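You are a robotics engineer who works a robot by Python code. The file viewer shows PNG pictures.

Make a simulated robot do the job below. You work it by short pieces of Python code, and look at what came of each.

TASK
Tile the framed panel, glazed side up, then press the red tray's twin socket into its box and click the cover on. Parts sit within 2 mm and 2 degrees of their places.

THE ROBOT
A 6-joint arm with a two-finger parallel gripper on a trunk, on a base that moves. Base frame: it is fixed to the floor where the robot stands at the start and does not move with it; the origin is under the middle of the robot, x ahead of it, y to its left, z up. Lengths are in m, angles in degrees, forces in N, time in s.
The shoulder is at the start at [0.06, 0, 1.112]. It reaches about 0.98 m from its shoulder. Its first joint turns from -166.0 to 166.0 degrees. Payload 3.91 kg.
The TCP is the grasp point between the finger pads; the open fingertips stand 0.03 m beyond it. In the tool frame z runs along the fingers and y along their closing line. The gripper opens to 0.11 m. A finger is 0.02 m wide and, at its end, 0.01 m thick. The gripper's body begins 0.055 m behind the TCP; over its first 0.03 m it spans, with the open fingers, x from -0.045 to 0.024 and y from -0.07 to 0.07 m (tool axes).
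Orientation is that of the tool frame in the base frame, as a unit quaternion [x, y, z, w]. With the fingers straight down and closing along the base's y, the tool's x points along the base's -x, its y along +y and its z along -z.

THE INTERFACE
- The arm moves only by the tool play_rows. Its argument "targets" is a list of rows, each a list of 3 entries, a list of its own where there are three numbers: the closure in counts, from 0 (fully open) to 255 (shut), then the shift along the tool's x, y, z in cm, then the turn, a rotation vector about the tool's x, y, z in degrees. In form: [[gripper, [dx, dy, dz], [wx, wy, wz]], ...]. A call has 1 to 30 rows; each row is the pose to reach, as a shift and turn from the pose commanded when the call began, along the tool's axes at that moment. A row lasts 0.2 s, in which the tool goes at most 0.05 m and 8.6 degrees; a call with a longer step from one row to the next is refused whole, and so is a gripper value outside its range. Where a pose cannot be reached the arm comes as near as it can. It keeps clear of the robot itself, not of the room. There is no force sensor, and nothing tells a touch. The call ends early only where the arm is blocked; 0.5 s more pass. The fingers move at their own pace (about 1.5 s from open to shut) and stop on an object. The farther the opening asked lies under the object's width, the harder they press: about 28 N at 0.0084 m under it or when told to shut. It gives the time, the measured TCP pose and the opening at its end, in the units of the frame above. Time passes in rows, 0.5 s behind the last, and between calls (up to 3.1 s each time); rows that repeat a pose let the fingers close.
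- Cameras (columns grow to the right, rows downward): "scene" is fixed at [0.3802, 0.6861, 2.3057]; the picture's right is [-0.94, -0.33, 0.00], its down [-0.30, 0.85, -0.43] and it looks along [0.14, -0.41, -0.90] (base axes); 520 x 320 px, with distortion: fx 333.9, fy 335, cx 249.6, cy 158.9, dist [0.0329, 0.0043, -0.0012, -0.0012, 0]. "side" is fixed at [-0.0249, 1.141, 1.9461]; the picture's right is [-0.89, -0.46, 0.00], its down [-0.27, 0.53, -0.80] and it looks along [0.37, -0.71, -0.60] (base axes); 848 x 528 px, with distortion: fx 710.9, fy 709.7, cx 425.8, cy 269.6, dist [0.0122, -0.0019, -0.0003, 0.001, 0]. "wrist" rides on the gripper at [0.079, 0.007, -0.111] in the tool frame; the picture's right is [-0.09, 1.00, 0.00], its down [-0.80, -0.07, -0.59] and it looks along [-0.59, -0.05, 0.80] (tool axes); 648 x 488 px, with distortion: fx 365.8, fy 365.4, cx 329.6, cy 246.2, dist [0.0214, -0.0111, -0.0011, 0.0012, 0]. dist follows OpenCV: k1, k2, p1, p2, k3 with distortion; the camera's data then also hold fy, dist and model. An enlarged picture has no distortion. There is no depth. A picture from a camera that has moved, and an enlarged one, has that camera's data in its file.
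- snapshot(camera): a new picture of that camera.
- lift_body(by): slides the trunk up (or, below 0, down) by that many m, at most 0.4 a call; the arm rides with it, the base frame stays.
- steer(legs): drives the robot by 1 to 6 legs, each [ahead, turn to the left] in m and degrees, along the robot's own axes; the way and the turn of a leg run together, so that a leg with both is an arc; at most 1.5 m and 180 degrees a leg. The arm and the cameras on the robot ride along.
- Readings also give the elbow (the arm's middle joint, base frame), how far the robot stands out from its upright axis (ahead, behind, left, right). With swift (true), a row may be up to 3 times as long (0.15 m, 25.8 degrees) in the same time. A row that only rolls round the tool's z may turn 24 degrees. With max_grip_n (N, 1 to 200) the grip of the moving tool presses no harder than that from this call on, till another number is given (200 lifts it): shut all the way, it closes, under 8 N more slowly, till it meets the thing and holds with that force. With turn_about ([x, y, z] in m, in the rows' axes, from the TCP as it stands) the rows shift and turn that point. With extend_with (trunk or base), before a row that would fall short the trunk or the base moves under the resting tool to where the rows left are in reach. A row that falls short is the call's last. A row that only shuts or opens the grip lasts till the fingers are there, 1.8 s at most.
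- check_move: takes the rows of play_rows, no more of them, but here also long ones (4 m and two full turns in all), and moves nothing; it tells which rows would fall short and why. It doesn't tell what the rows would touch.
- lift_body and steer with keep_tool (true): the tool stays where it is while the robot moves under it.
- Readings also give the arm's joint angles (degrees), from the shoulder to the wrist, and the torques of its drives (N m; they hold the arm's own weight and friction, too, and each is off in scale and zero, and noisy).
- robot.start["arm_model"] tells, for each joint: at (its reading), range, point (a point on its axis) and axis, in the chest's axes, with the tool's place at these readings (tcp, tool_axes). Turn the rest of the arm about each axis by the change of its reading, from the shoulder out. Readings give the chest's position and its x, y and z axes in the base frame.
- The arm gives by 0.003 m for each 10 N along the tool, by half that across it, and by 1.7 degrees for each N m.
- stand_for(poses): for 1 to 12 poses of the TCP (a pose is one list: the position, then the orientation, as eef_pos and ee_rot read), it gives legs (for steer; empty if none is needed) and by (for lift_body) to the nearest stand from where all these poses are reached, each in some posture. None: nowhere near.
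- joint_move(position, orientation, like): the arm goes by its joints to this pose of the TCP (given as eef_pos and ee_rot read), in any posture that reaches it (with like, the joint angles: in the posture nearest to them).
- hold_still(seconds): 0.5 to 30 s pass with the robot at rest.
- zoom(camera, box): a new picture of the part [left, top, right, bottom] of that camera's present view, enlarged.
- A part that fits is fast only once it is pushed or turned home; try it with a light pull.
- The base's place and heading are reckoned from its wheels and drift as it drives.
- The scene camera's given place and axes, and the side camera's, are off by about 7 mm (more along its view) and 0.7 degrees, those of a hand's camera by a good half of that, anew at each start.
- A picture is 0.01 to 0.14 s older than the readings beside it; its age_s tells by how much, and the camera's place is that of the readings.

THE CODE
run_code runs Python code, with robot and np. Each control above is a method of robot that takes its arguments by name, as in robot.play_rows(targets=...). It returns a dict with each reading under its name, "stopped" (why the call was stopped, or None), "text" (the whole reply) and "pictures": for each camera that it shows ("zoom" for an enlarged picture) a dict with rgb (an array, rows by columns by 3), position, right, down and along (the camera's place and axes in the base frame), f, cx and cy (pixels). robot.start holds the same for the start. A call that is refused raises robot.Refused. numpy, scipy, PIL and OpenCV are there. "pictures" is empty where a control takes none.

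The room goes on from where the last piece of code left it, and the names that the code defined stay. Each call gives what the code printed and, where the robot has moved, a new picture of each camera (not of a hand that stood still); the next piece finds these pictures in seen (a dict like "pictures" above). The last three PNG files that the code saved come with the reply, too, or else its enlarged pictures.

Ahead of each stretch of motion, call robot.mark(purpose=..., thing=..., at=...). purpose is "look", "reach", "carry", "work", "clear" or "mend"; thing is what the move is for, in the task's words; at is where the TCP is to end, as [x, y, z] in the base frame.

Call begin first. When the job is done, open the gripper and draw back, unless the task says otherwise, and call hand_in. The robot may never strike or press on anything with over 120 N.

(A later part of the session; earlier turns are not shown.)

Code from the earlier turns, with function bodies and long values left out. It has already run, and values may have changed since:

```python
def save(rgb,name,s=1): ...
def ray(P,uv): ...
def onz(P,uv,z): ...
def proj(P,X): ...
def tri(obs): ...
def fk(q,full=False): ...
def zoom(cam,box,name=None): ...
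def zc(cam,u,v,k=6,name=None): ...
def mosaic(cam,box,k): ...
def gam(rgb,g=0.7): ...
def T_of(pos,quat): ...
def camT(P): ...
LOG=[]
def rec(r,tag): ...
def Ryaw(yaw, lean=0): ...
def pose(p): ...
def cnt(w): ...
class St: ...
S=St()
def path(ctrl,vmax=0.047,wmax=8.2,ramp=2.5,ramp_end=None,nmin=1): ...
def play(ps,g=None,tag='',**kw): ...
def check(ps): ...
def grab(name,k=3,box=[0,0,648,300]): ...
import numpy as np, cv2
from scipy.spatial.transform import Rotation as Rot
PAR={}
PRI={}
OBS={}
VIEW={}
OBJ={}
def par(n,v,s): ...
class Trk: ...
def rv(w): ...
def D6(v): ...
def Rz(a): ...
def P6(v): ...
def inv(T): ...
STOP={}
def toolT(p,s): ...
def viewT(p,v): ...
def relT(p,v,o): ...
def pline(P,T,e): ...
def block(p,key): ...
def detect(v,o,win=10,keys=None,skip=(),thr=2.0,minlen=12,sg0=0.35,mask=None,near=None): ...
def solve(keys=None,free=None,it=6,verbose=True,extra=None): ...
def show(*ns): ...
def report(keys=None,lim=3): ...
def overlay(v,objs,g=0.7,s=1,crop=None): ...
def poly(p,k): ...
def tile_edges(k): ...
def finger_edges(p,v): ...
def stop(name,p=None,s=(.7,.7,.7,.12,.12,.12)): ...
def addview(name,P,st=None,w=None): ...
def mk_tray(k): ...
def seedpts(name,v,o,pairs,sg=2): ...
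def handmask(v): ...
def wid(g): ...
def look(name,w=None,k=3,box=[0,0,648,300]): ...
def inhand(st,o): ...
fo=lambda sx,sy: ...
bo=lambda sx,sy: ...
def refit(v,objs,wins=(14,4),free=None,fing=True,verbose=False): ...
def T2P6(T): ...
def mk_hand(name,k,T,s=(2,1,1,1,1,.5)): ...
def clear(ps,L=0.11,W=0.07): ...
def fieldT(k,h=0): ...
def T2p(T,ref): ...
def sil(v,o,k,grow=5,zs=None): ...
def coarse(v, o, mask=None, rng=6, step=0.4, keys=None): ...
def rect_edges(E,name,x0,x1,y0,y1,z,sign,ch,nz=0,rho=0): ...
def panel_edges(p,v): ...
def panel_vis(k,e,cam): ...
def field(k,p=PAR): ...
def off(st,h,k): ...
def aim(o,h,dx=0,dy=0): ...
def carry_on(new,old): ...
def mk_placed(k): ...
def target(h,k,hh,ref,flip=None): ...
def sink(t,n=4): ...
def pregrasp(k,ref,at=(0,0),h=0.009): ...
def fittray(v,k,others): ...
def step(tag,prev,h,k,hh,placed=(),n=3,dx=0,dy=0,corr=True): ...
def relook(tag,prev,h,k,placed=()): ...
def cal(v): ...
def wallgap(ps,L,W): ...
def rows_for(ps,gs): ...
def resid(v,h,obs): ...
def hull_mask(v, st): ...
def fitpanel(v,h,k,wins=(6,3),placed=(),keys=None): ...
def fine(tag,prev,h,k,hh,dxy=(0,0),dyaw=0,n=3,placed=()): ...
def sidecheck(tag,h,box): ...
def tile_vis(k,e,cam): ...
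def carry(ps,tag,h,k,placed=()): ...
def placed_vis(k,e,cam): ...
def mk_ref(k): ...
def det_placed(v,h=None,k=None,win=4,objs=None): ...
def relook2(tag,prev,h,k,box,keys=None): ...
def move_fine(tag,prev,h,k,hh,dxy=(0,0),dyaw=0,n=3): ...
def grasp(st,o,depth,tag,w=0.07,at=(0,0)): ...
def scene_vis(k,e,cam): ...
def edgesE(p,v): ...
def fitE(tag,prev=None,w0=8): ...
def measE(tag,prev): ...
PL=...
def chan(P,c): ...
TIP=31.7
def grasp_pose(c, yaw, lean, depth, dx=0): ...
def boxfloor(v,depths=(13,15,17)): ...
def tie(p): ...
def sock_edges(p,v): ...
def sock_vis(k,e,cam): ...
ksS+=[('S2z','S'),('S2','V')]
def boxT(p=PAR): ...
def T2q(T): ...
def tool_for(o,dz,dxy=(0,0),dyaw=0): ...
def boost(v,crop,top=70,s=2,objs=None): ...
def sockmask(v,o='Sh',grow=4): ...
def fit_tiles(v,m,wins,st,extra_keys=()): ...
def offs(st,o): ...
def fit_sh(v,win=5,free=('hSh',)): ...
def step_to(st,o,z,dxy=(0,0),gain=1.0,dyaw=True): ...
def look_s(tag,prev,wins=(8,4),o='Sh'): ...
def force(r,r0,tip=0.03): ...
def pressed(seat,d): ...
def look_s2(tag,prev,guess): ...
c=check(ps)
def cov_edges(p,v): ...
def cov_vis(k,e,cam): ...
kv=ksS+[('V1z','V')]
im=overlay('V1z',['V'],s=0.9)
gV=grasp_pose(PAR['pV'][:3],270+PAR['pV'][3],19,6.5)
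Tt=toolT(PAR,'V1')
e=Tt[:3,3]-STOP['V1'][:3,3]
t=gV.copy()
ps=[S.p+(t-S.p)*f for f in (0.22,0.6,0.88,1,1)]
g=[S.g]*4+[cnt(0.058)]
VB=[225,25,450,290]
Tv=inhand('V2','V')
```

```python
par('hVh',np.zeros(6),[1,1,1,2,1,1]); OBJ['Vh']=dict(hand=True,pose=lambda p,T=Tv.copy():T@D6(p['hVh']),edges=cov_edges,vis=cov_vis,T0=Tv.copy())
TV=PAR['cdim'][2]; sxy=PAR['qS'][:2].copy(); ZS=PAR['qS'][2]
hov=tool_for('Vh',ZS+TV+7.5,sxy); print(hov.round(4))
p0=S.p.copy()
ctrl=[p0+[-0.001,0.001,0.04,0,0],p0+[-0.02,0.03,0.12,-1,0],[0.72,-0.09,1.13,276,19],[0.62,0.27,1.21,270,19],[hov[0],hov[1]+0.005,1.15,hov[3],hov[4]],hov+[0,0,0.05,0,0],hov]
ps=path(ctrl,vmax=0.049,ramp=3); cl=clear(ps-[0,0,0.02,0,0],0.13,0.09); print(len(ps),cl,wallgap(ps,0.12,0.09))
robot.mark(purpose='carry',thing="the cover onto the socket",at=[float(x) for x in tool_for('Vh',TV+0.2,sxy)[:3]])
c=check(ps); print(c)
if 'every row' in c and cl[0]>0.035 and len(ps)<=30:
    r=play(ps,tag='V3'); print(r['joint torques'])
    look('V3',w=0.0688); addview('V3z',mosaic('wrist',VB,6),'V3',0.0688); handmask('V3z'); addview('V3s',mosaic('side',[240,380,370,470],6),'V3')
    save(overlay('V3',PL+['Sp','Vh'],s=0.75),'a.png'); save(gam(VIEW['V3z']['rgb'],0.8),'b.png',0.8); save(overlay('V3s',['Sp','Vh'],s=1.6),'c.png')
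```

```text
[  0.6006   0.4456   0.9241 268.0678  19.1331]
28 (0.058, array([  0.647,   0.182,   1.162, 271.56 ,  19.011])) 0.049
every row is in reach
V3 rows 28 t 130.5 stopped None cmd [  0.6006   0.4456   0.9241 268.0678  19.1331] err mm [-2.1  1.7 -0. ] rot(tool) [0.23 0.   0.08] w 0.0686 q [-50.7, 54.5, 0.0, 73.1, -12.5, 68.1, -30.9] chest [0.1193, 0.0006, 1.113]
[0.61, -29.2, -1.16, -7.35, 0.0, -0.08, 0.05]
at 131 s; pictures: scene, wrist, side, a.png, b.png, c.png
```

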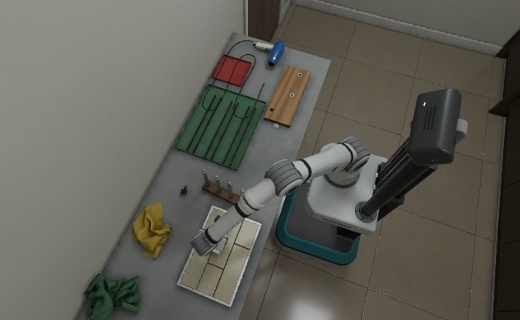

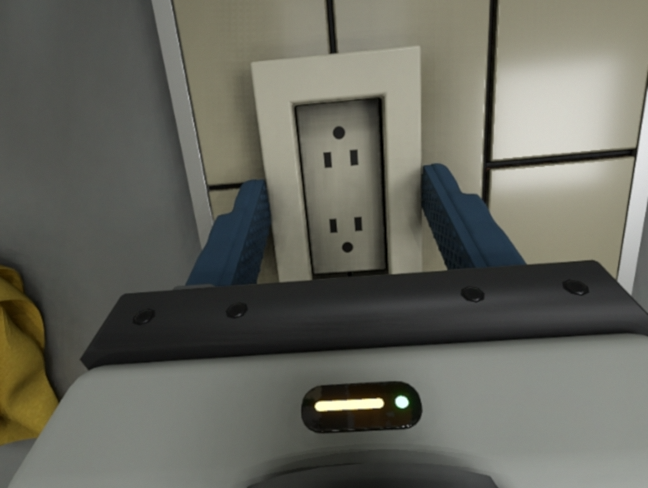

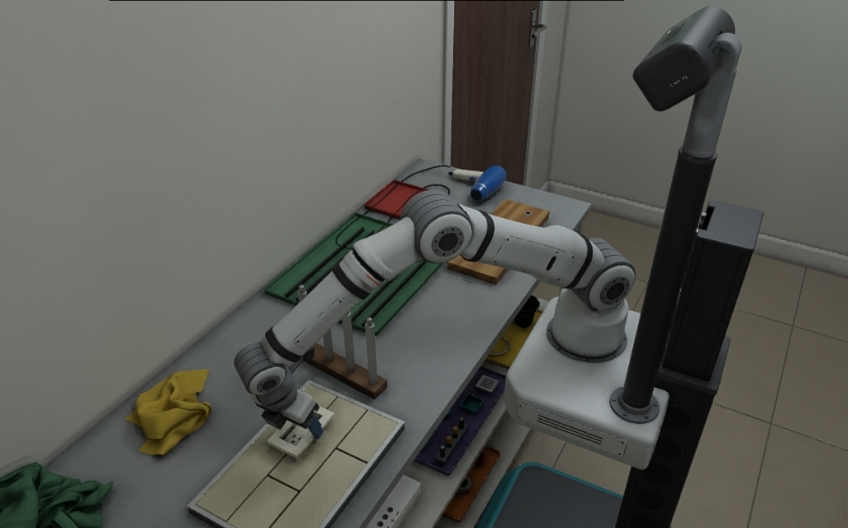

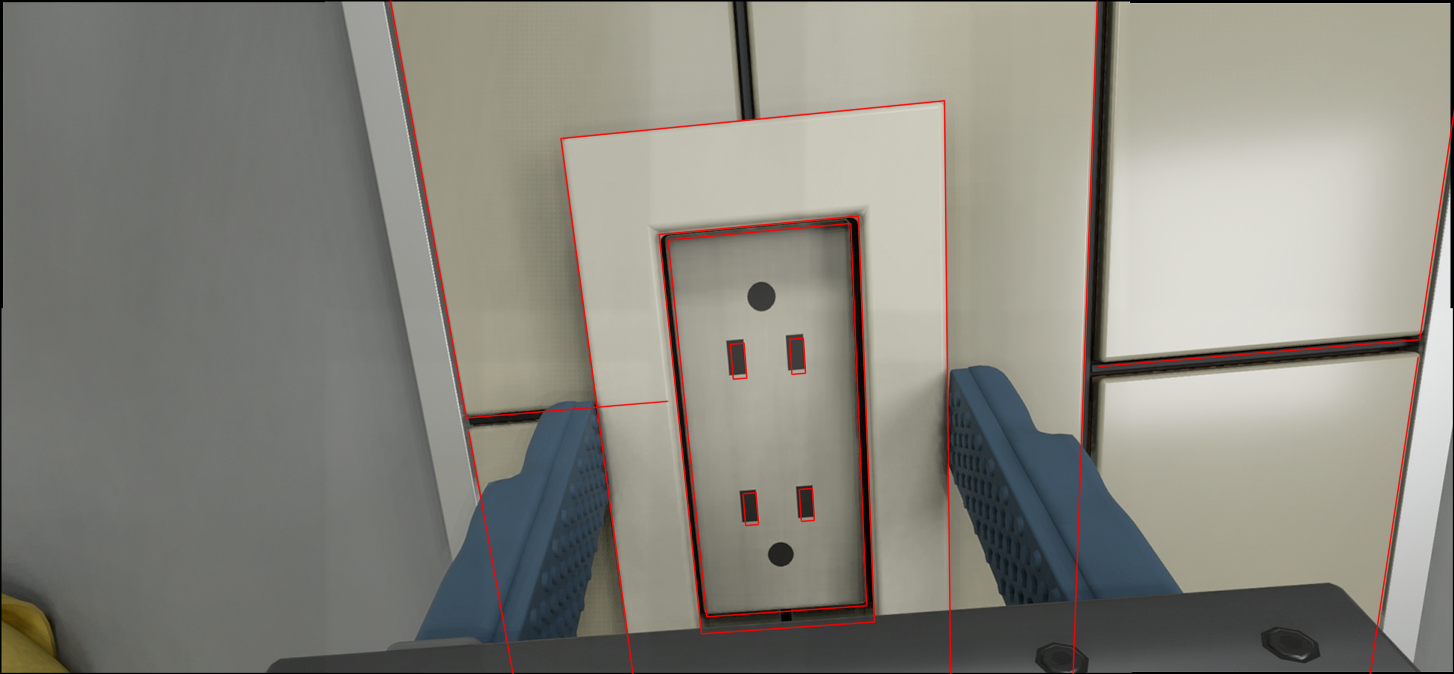

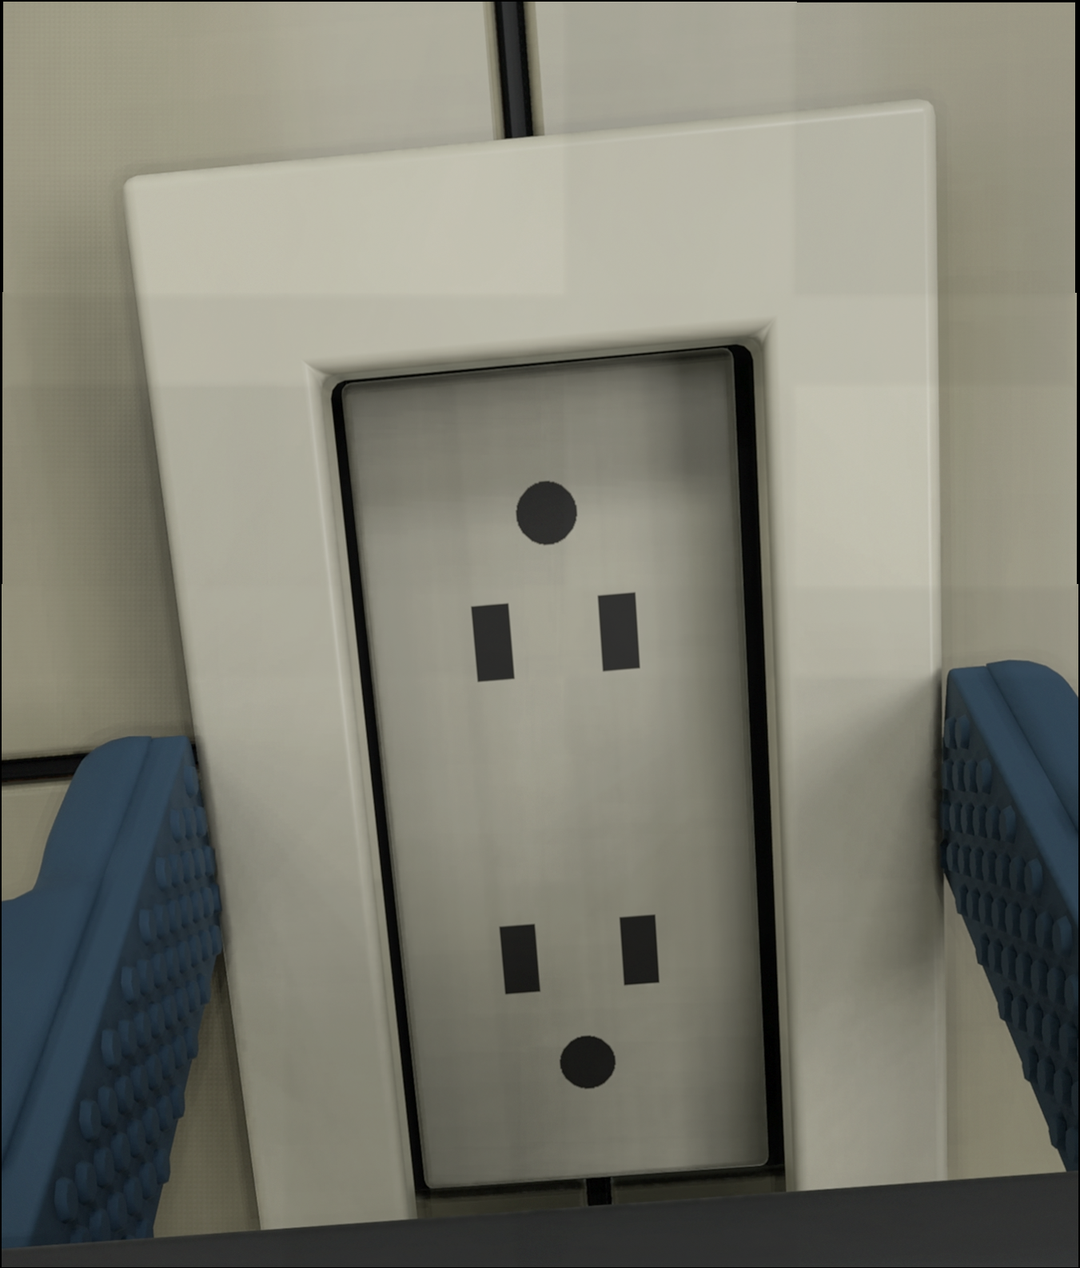

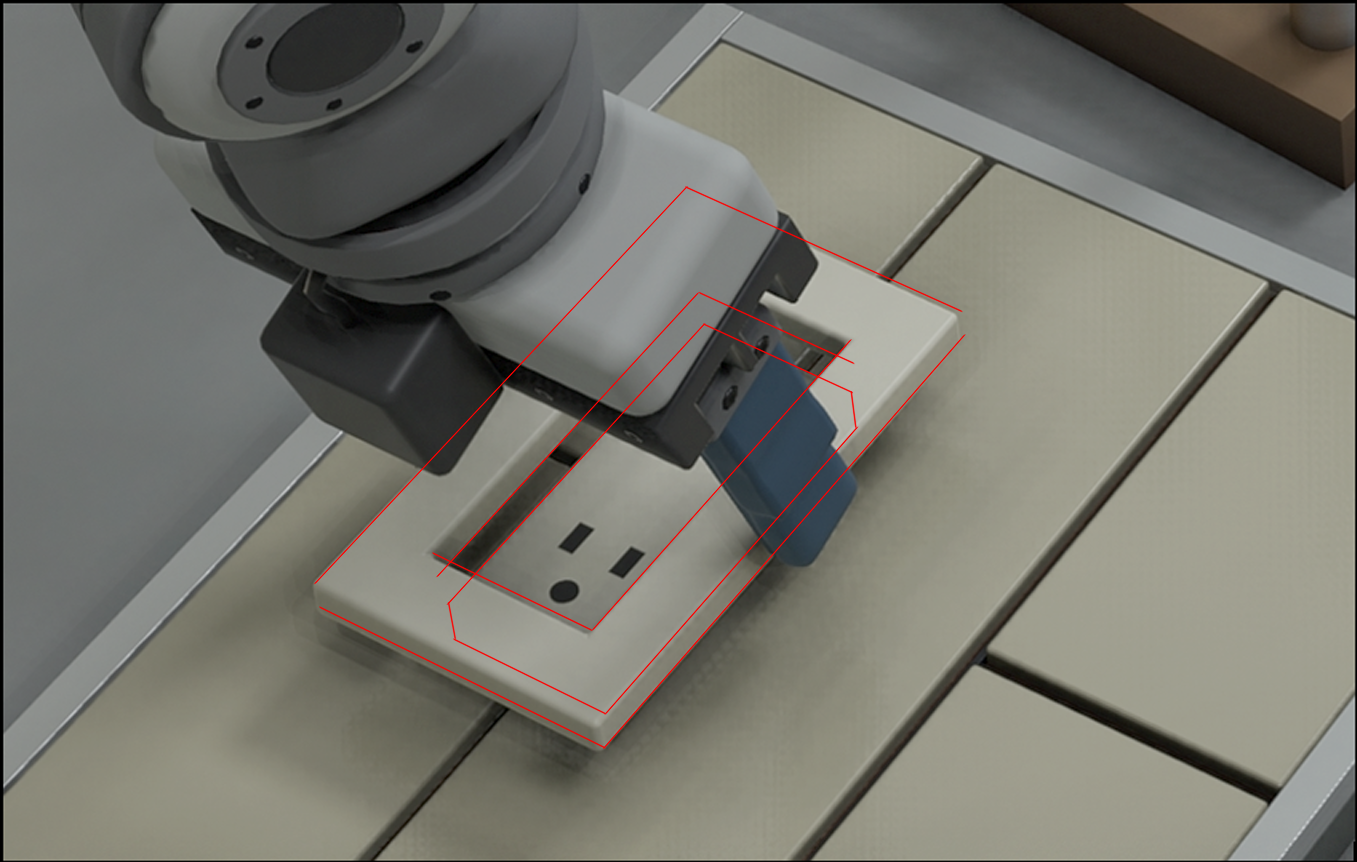

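```python
par('slot2',[6.35,16.4,3.5,7.3,0.3],[0.2,0.2,0.3,0.2,0.1])
def sp_edges(p,v):
    W,L,h,W2,L2,H=p['sdim']; a,b,w,l,dz=p['slot2']; r1=p['sbev'][0]; E={}
    rect_edges(E,'st',-W/2,W/2,-L/2,L/2,0,1,('G',-1),1,r1)
    for i,(sx,sy) in enumerate([(-1,-1),(1,-1),(1,1),(-1,1)]):
        rect_edges(E,'kt%d'%i,sx*a-w/2,sx*a+w/2,sy*b-l/2,sy*b+l/2,dz,1,('G',1),1)
    return E
OBJ['Sq']=dict(pose=OBJ['Sp']['pose'],edges=sp_edges,vis=lambda k,e,cam:True)
def covmask(v,o='Vh',grow=4):
    W,L=PAR['cdim'][:2]; return sil(v,o,[(-W/2,-L/2),(W/2,-L/2),(W/2,L/2),(-W/2,L/2)],grow=grow,zs=(0,-TV))
def offv(st,o='Vh'):
    T=inv(OBJ['Sp']['pose'](PAR))@toolT(PAR,st)@OBJ[o]['pose'](PAR); w=Rot.from_matrix(T[:3,:3]).as_rotvec(degrees=True)
    return np.r_[T[:3,3]*1e3+[0,0,PAR['qS'][2]],w]
def fit_v(tag,wins=(14,5),free=(),outline=True):
    st='tool_'+tag; PRI[st][1][:]=np.maximum(PRI[st][1],[1.5,1.5,1.5,.2,.2,.2]); m=VIEW[tag]['mask']|covmask(tag)
    kk=[k for k in sp_edges(PAR,0) if k[0]=='k']
    for i,w in enumerate(wins):
        last=i==len(wins)-1
        OBS[(tag+'z','Sq')]=detect(tag+'z','Sq',win=w,thr=0.8,sg0=0.5,minlen=8,keys=None if last and outline else kk)
        for o in PL: OBS[(tag,o)]=detect(tag,o,win=max(w*0.6,3),thr=1.0,mask=m,sg0=0.6)
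        keys=[(tag+'z','Sq')]+[(tag,o) for o in PL]
        solve(keys,free=[st]+list(free),extra=[],verbose=last)
    show(st,*free); report(keys,2.5)
def fit_vh(tag,wins=(8,4),skip=('ct2',)):
    for w in wins:
        OBS[(tag+'z','Vh')]=detect(tag+'z','Vh',win=w,thr=0.6,sg0=0.6,skip=skip); solve([(tag+'z','Vh')],free=['hVh'],extra=[],verbose=False)
    show('hVh'); report([(tag+'z','Vh')],1.5)
fit_v('V3',free=('slot2','qS')); fit_vh('V3'); print('offset',offv('V3').round(2))
save(overlay('V3z',['Sq','Vh'],s=0.85),'a.png'); save(overlay('V3',PL,s=0.75),'b.png'); save(overlay('V3s',['Vh'],s=3,crop=(180,150,620,490)),'c.png')
```

```text
chi2/n 0.32 n 54 params 17
tool_V3 [-0.58  0.   -0.1   0.07 -0.14  0.17] +- [0.12 0.13 0.1  0.07 0.09 0.04]
slot2 [ 6.32 16.37  3.71  7.36  0.29] +- [0.01 0.02 0.03 0.03 0.09]
qS [ 0.07 -0.11 11.32 -0.05 -0.05  0.01] +- [0.08 0.07 0.14 0.05 0.09 0.1 ]
('V3z', 'Sq') 20 rms 0.8 {'st1': [1.0, 1.3], 'st3': [1.5, 1.3]}
('V3', 'Cp') 2 rms 0.5 {}
('V3', 'Bp') 2 rms 0.8 {}
('V3', 'Dp') 1 rms 0.3 {}
('V3', 'Fp') 1 rms 0.6 {}
('V3', 'Ep') 1 rms 0.7 {}
hVh [-0.05  0.06 -0.09  0.15 -0.27 -0.  ] +- [0.06 0.03 0.11 0.15 0.32 0.03]
('V3z', 'Vh') 6 rms 0.3 {}
offset [-0.41  0.88 26.42  0.34 -0.42 -0.09]
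at 131 s; pictures: a.png, b.png, c.png
```

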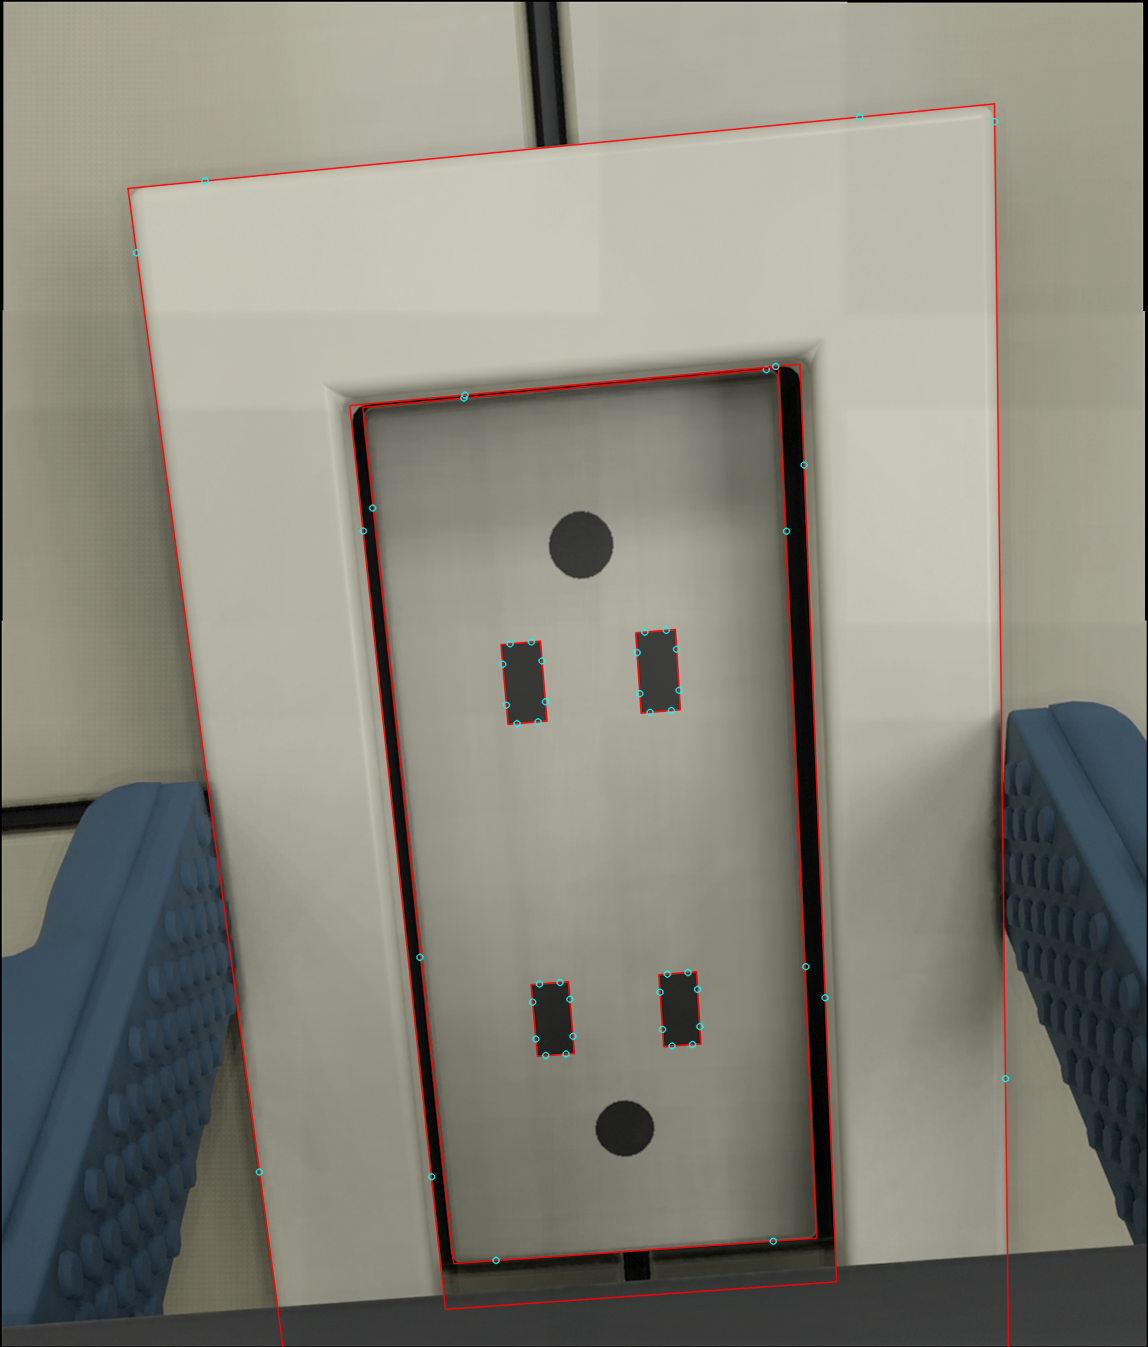

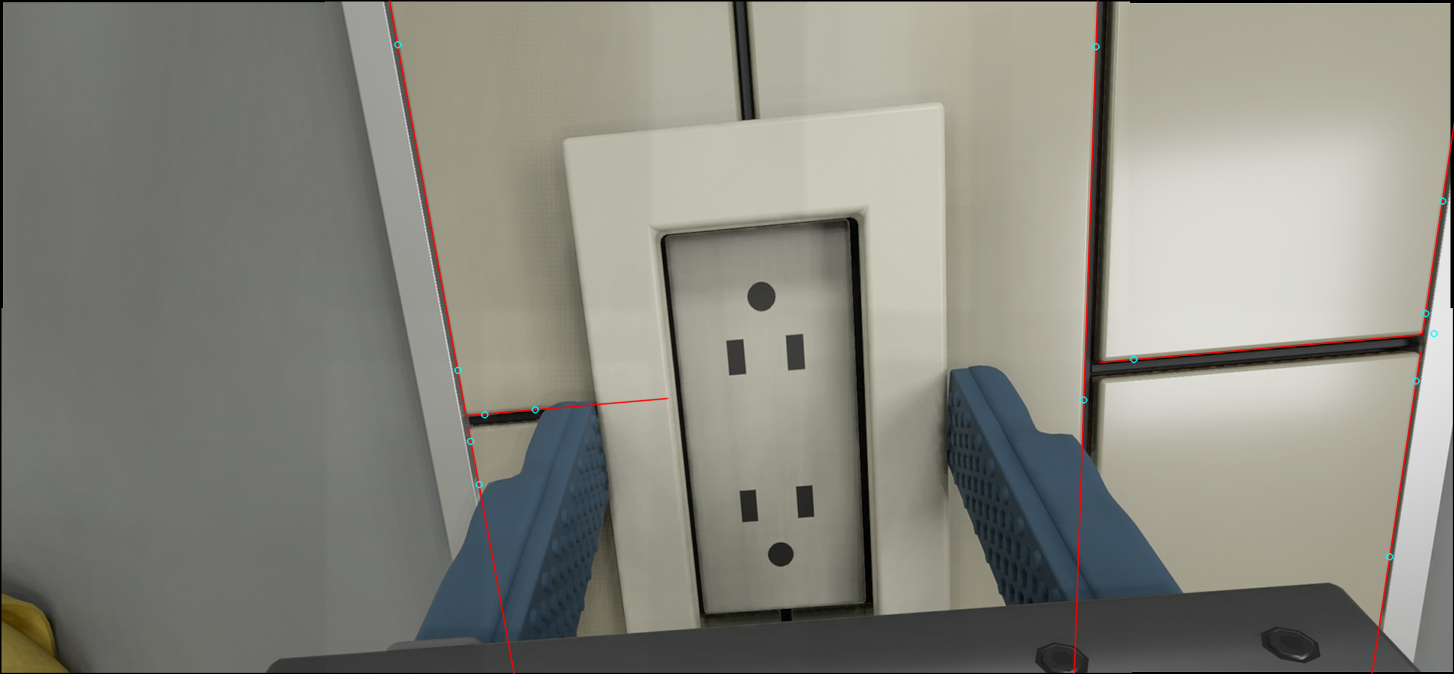

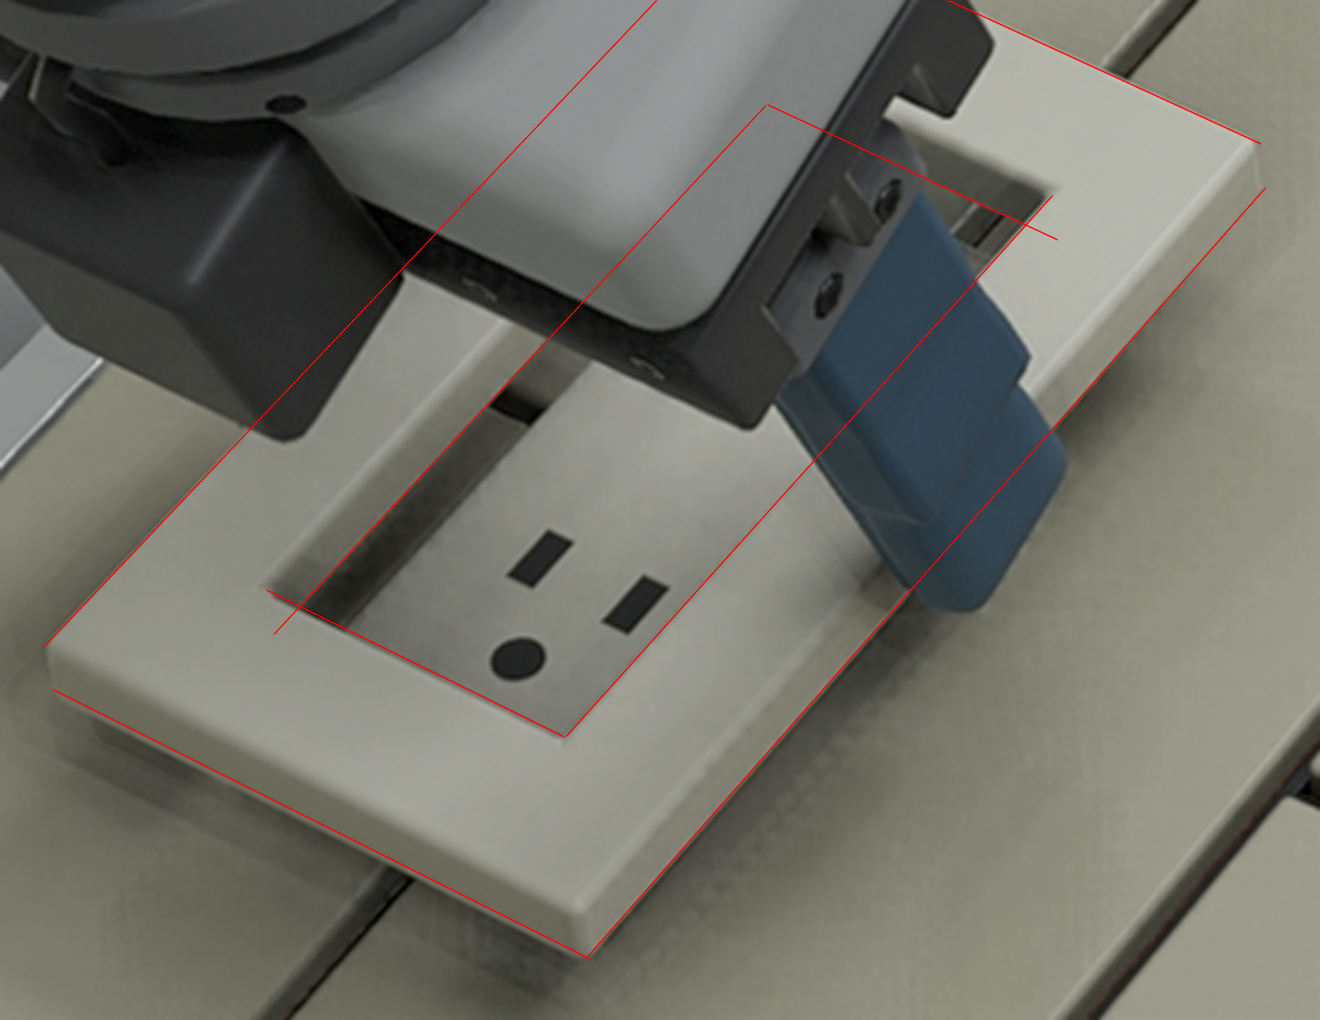

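```python
PRI['hVh'][1][:]=[0.3,1,1,2,0.12,0.12]; PAR['sdim'][0]=37.95; PAR['sdim'][1]=83.95
hull_mask('V3s','V3'); ob=detect('V3s','Vh',win=3,thr=0.6,sg0=0.6); print(resid('V3s','Vh',ob)); OBS[('V3s','Vh')]=ob
solve([('V3z','Vh'),('V3s','Vh')],free=['hVh'],extra=[]); show('hVh'); report([('V3z','Vh'),('V3s','Vh')],1.5); of=offv('V3'); print('offset',of.round(2))
ZS=11.1
def step_v(st,z,gain=0.9,dxy=(0,0),dlean=0,dyaw=0):
    of=offv(st); bx=of[0]-np.radians(of[4])*TV*0.5; by=of[1]+np.radians(of[3])*TV*0.5
    t=S.p.copy(); t[:3]+=boxT()[:3,:3]@np.array([(dxy[0]-bx)*gain,(dxy[1]-by)*gain,z-of[2]])*1e-3
    if dlean or dyaw:
        c=OBJ['Vh']['pose'](PAR)[:3,3]; a=pose(t)[:3,:3]@c; t[3]+=dyaw; t[4]+=dlean; t[:3]+=a-pose(t)[:3,:3]@c
    return t
for dl in (0,0.2): 
    T=inv(boxT())@pose(S.p+[0,0,0,0,dl])@D6(PAR['tool_V3'])@OBJ['Vh']['pose'](PAR); print(dl,Rot.from_matrix(T[:3,:3]).as_rotvec(degrees=True).round(2))
```

```text
{'ct0': [0.3, 0.3], 'ct1': [0.2, 0.1], 'cb2': [2.1, 1.9], 'cb3': [0.6, -0.3], 'ot2': [-1.4, -1.5], 'ot3': [-0.5, -0.7], 'ob1': [0.1, 0.3]}
chi2/n 0.53 n 26 params 6
hVh [-0.01  0.09 -0.24 -0.12 -0.08 -0.01] +- [0.02 0.03 0.08 0.1  0.1  0.02]
('V3z', 'Vh') 6 rms 0.7 {}
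('V3s', 'Vh') 7 rms 1.0 {'cb2': [1.2, 1.3]}
offset [-0.37  0.92 26.26  0.08 -0.24 -0.1 ]
0 [ 0.03 -0.23 -0.15]
0.2 [-0.17 -0.23 -0.15]
at 131 s; pictures: none, as the robot has not moved
```

```python
t=step_v('V3',ZS+TV+1.3,gain=0.9,dyaw=0.06); z0=S.p[2]
robot.mark(purpose='carry',thing="the cover onto the socket",at=[float(x) for x in tool_for('Vh',TV+0.2,sxy)[:3]])
r=play([np.r_[t[:2],z0+(t[2]-z0)*f,t[3:]] for f in (.3,.72,1)],tag='V4'); print(r['joint torques'])
def look_v(tag,prev,guess=None,wins=(14,5),outline=True):
    look(tag,w=0.0688); carry_on(tag,prev)
    if guess is not None:
        PRI['tool_'+tag][1][:]=[8,3,8,.5,.5,.5]
        D=inv(STOP[tag])@toolT(PAR,prev); PAR['tool_'+tag][:]=np.r_[D[:3,3]*1e3+STOP[tag][:3,:3].T@np.array(guess,float),Rot.from_matrix(D[:3,:3]).as_rotvec(degrees=True)]
    addview(tag+'z',mosaic('wrist',VB,6),tag,0.0688); handmask(tag+'z'); addview(tag+'s',mosaic('side',[240,380,370,470],6),tag)
    fit_v(tag,wins=wins,outline=outline)
look_v('V4','V3',outline=False); print('cover edges',resid('V4z','Vh',detect('V4z','Vh',win=4,thr=0.6,skip=('ct2',)))); print('offset',offv('V4').round(2))
save(overlay('V4z',['Sq','Vh'],s=0.85),'a.png'); save(gam(VIEW['V4z']['rgb'][380:1560,340:1060],0.8),'b.png',1.1); save(overlay('V4s',['Vh'],s=3,crop=(180,150,620,490)),'c.png')
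```

```text
V4 rows 3 t 131.5 stopped None cmd [  0.6009   0.4448   0.9185 268.1278  19.1331] err mm [-2.4  0.7 -1.7] rot(tool) [0.13 0.08 0.12] w 0.0686 q [-50.6, 54.9, 0.0, 73.3, -12.6, 67.6, -30.9] chest [0.1195, 0.0007, 1.113]
[0.94, -29.32, -1.13, -7.05, 0.08, 0.07, -0.05]
chi2/n 0.08 n 46 params 6
tool_V4 [-0.37 -0.16  0.07  0.   -0.04  0.23] +- [0.08 0.03 0.07 0.04 0.09 0.03]
('V4z', 'Sq') 16 rms 0.1 {}
('V4', 'Cp') 2 rms 0.5 {}
('V4', 'Bp') 2 rms 0.6 {}
('V4', 'Dp') 1 rms 0.2 {}
('V4', 'Fp') 1 rms 0.8 {}
('V4', 'Ep') 1 rms 0.4 {}
cover edges {'ct0': [0.2, 0.5], 'ct1': [-0.1, 0.8], 'ct3': [0.8, -0.4], 'ob0': [0.0, 0.0], 'ob1': [0.2, 0.1]}
offset [ 0.08 -0.21 20.56 -0.03 -0.2  -0.11]
at 131 s; pictures: scene, wrist, side, a.png, b.png, c.png
```

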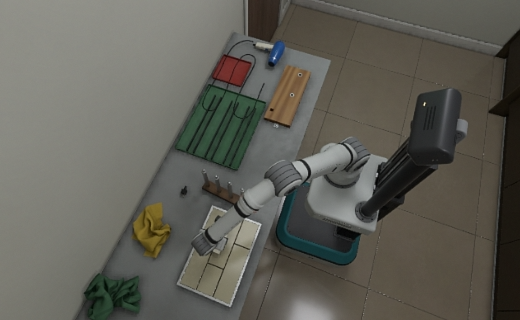

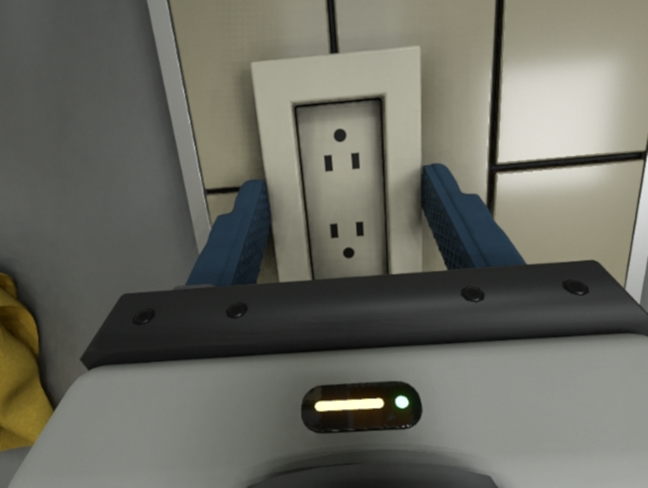

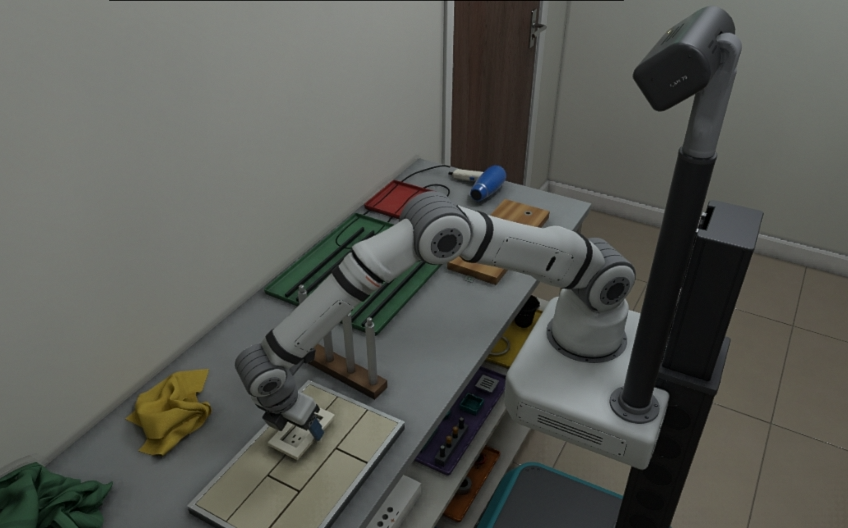

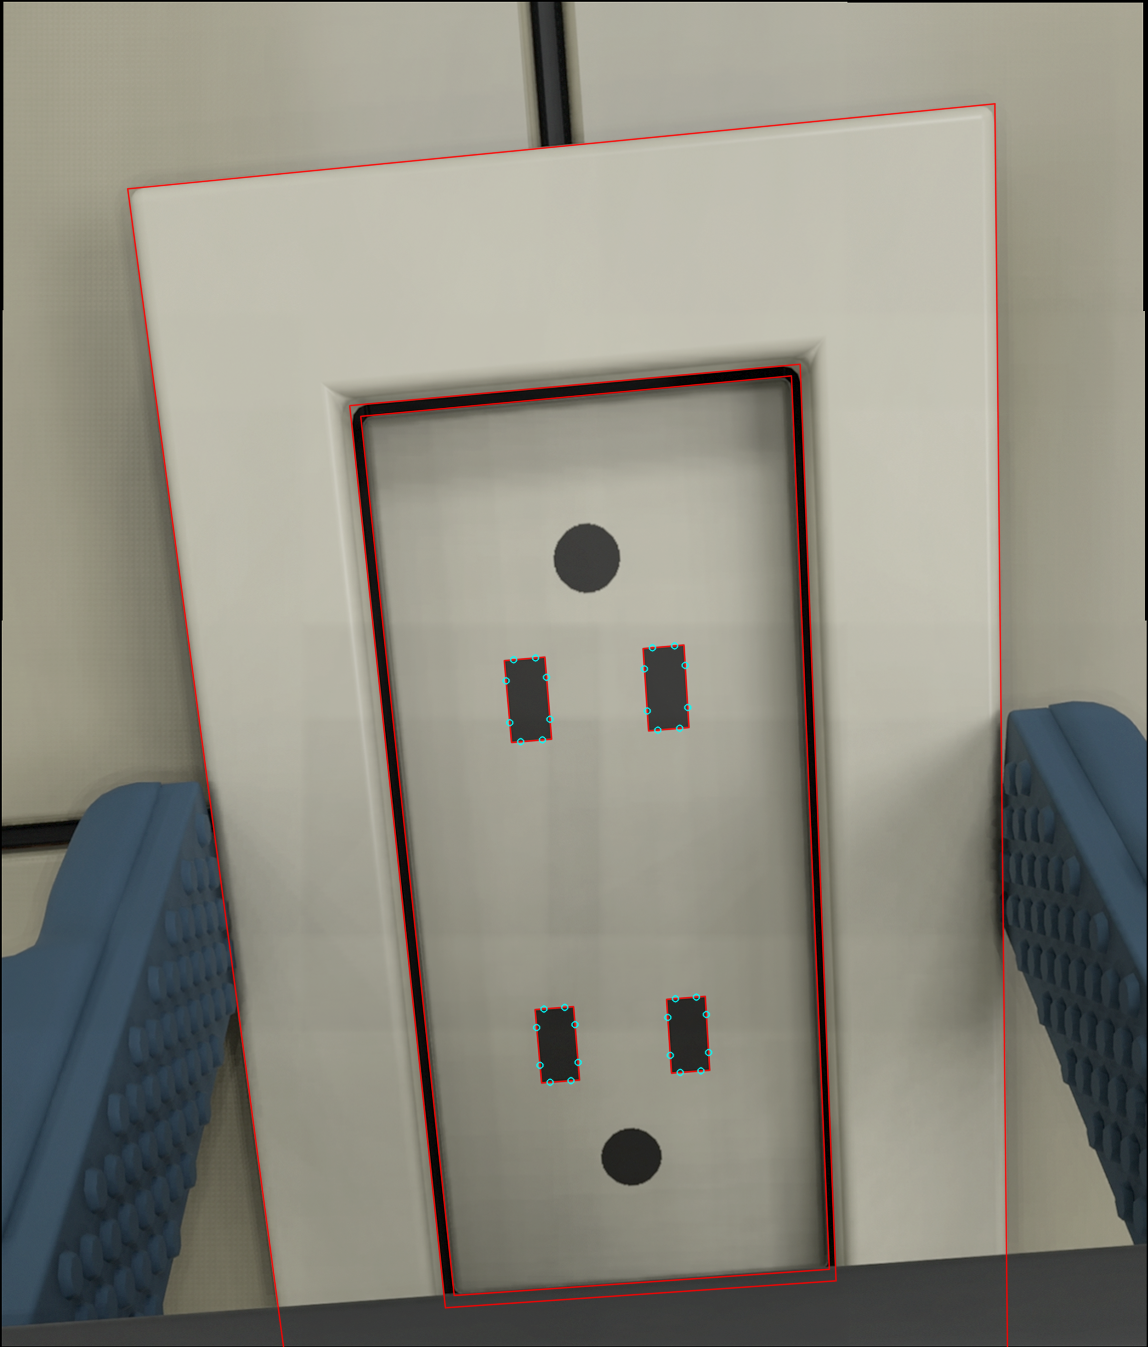

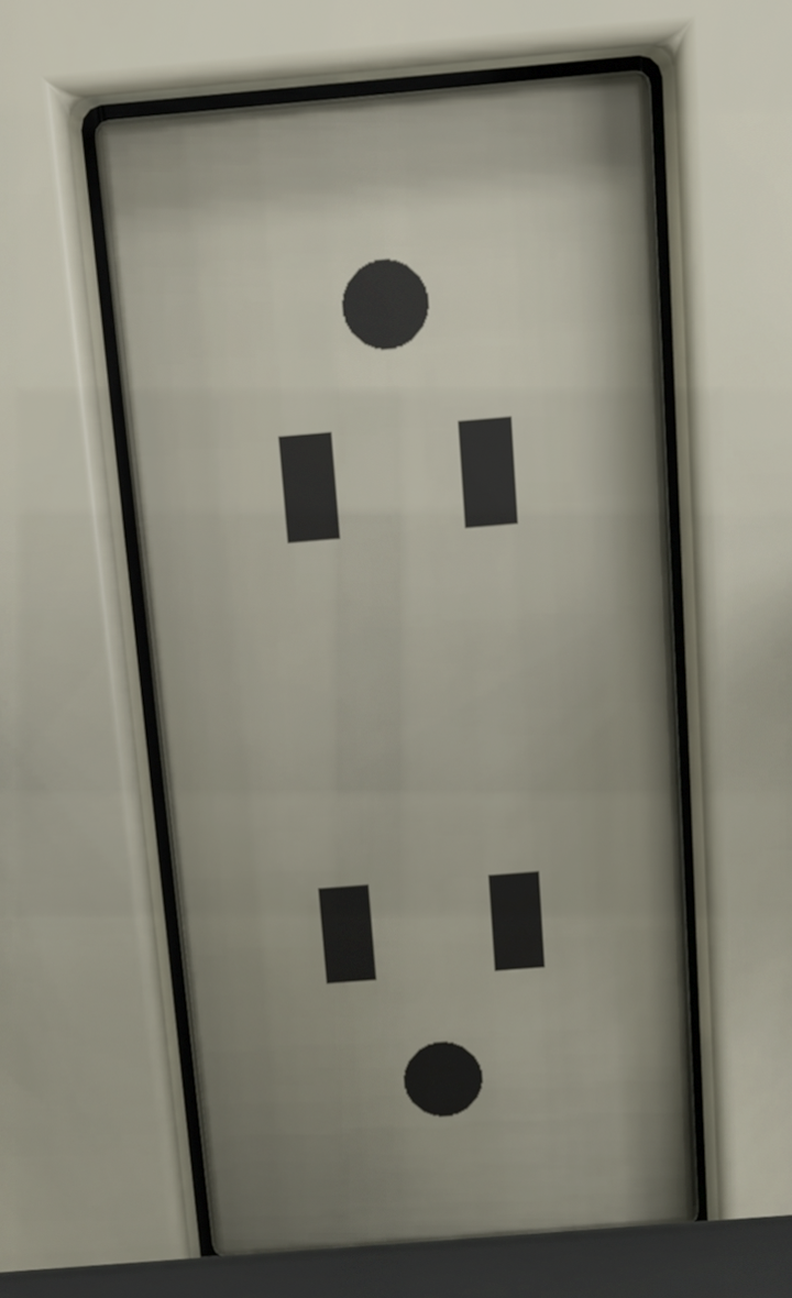

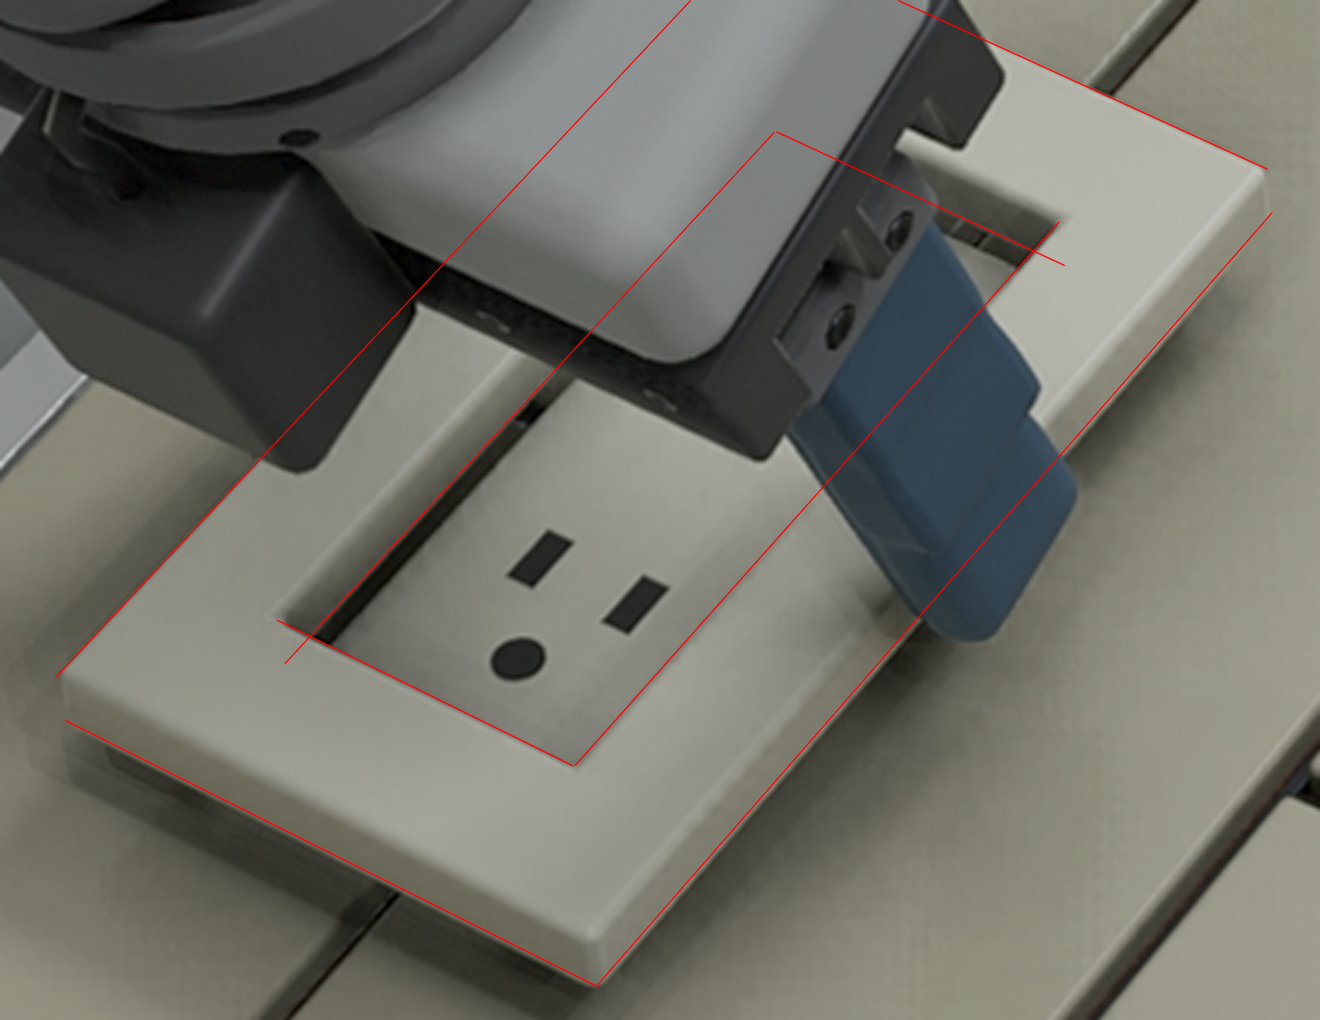

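```python
r_free=dict(LOG[-1])
t=step_v('V4',ZS+TV-4.8,gain=0.8); z0=S.p[2]
robot.mark(purpose='work',thing="click the cover on",at=[float(x) for x in tool_for('Vh',TV+0.2,sxy)[:3]])
r=play([np.r_[t[:2],z0+(t[2]-z0)*f,t[3:]] for f in (.22,.5,.8,1)],tag='V5'); print(r['joint torques'],force(r,r_free))
look_v('V5','V4',outline=False); print('cover edges',resid('V5z','Vh',detect('V5z','Vh',win=6,thr=0.6,skip=('ct2',)))); print('offset',offv('V5').round(2))
save(overlay('V5z',['Sq','Vh'],s=0.85),'a.png'); save(overlay('V5s',['Vh'],s=3,crop=(180,150,620,490)),'c.png')
```

```text
V5 rows 4 t 132.5 stopped None cmd [  0.6008   0.445    0.9125 268.1278  19.1331] err mm [-1.7  1.5  1.1] rot(tool) [0.13 0.08 0.12] w 0.0686 q [-50.6, 55.4, 0.0, 73.4, -12.6, 67.1, -30.8] chest [0.1193, 0.0006, 1.113]
[0.35, -29.08, -1.07, -6.83, 0.01, -0.03, 0.16] [ 0.1  0.2 -0.5]
chi2/n 0.07 n 44 params 6
tool_V5 [ 0.11  0.07 -0.27 -0.01 -0.05  0.24] +- [0.07 0.03 0.07 0.04 0.09 0.03]
('V5z', 'Sq') 16 rms 0.1 {}
('V5', 'Cp') 1 rms 0.3 {}
('V5', 'Bp') 2 rms 0.5 {}
('V5', 'Dp') 1 rms 0.4 {}
('V5', 'Fp') 1 rms 0.9 {}
('V5', 'Ep') 1 rms 0.1 {}
cover edges {'ct0': [0.2, 0.6], 'ct1': [-0.0, 0.7], 'ct3': [0.9, -0.3], 'ob0': [-0.0, 0.1]}
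offset [-0.22 -0.37 15.   -0.02 -0.19 -0.12]
at 133 s; pictures: scene, wrist, side, a.png, c.png
```

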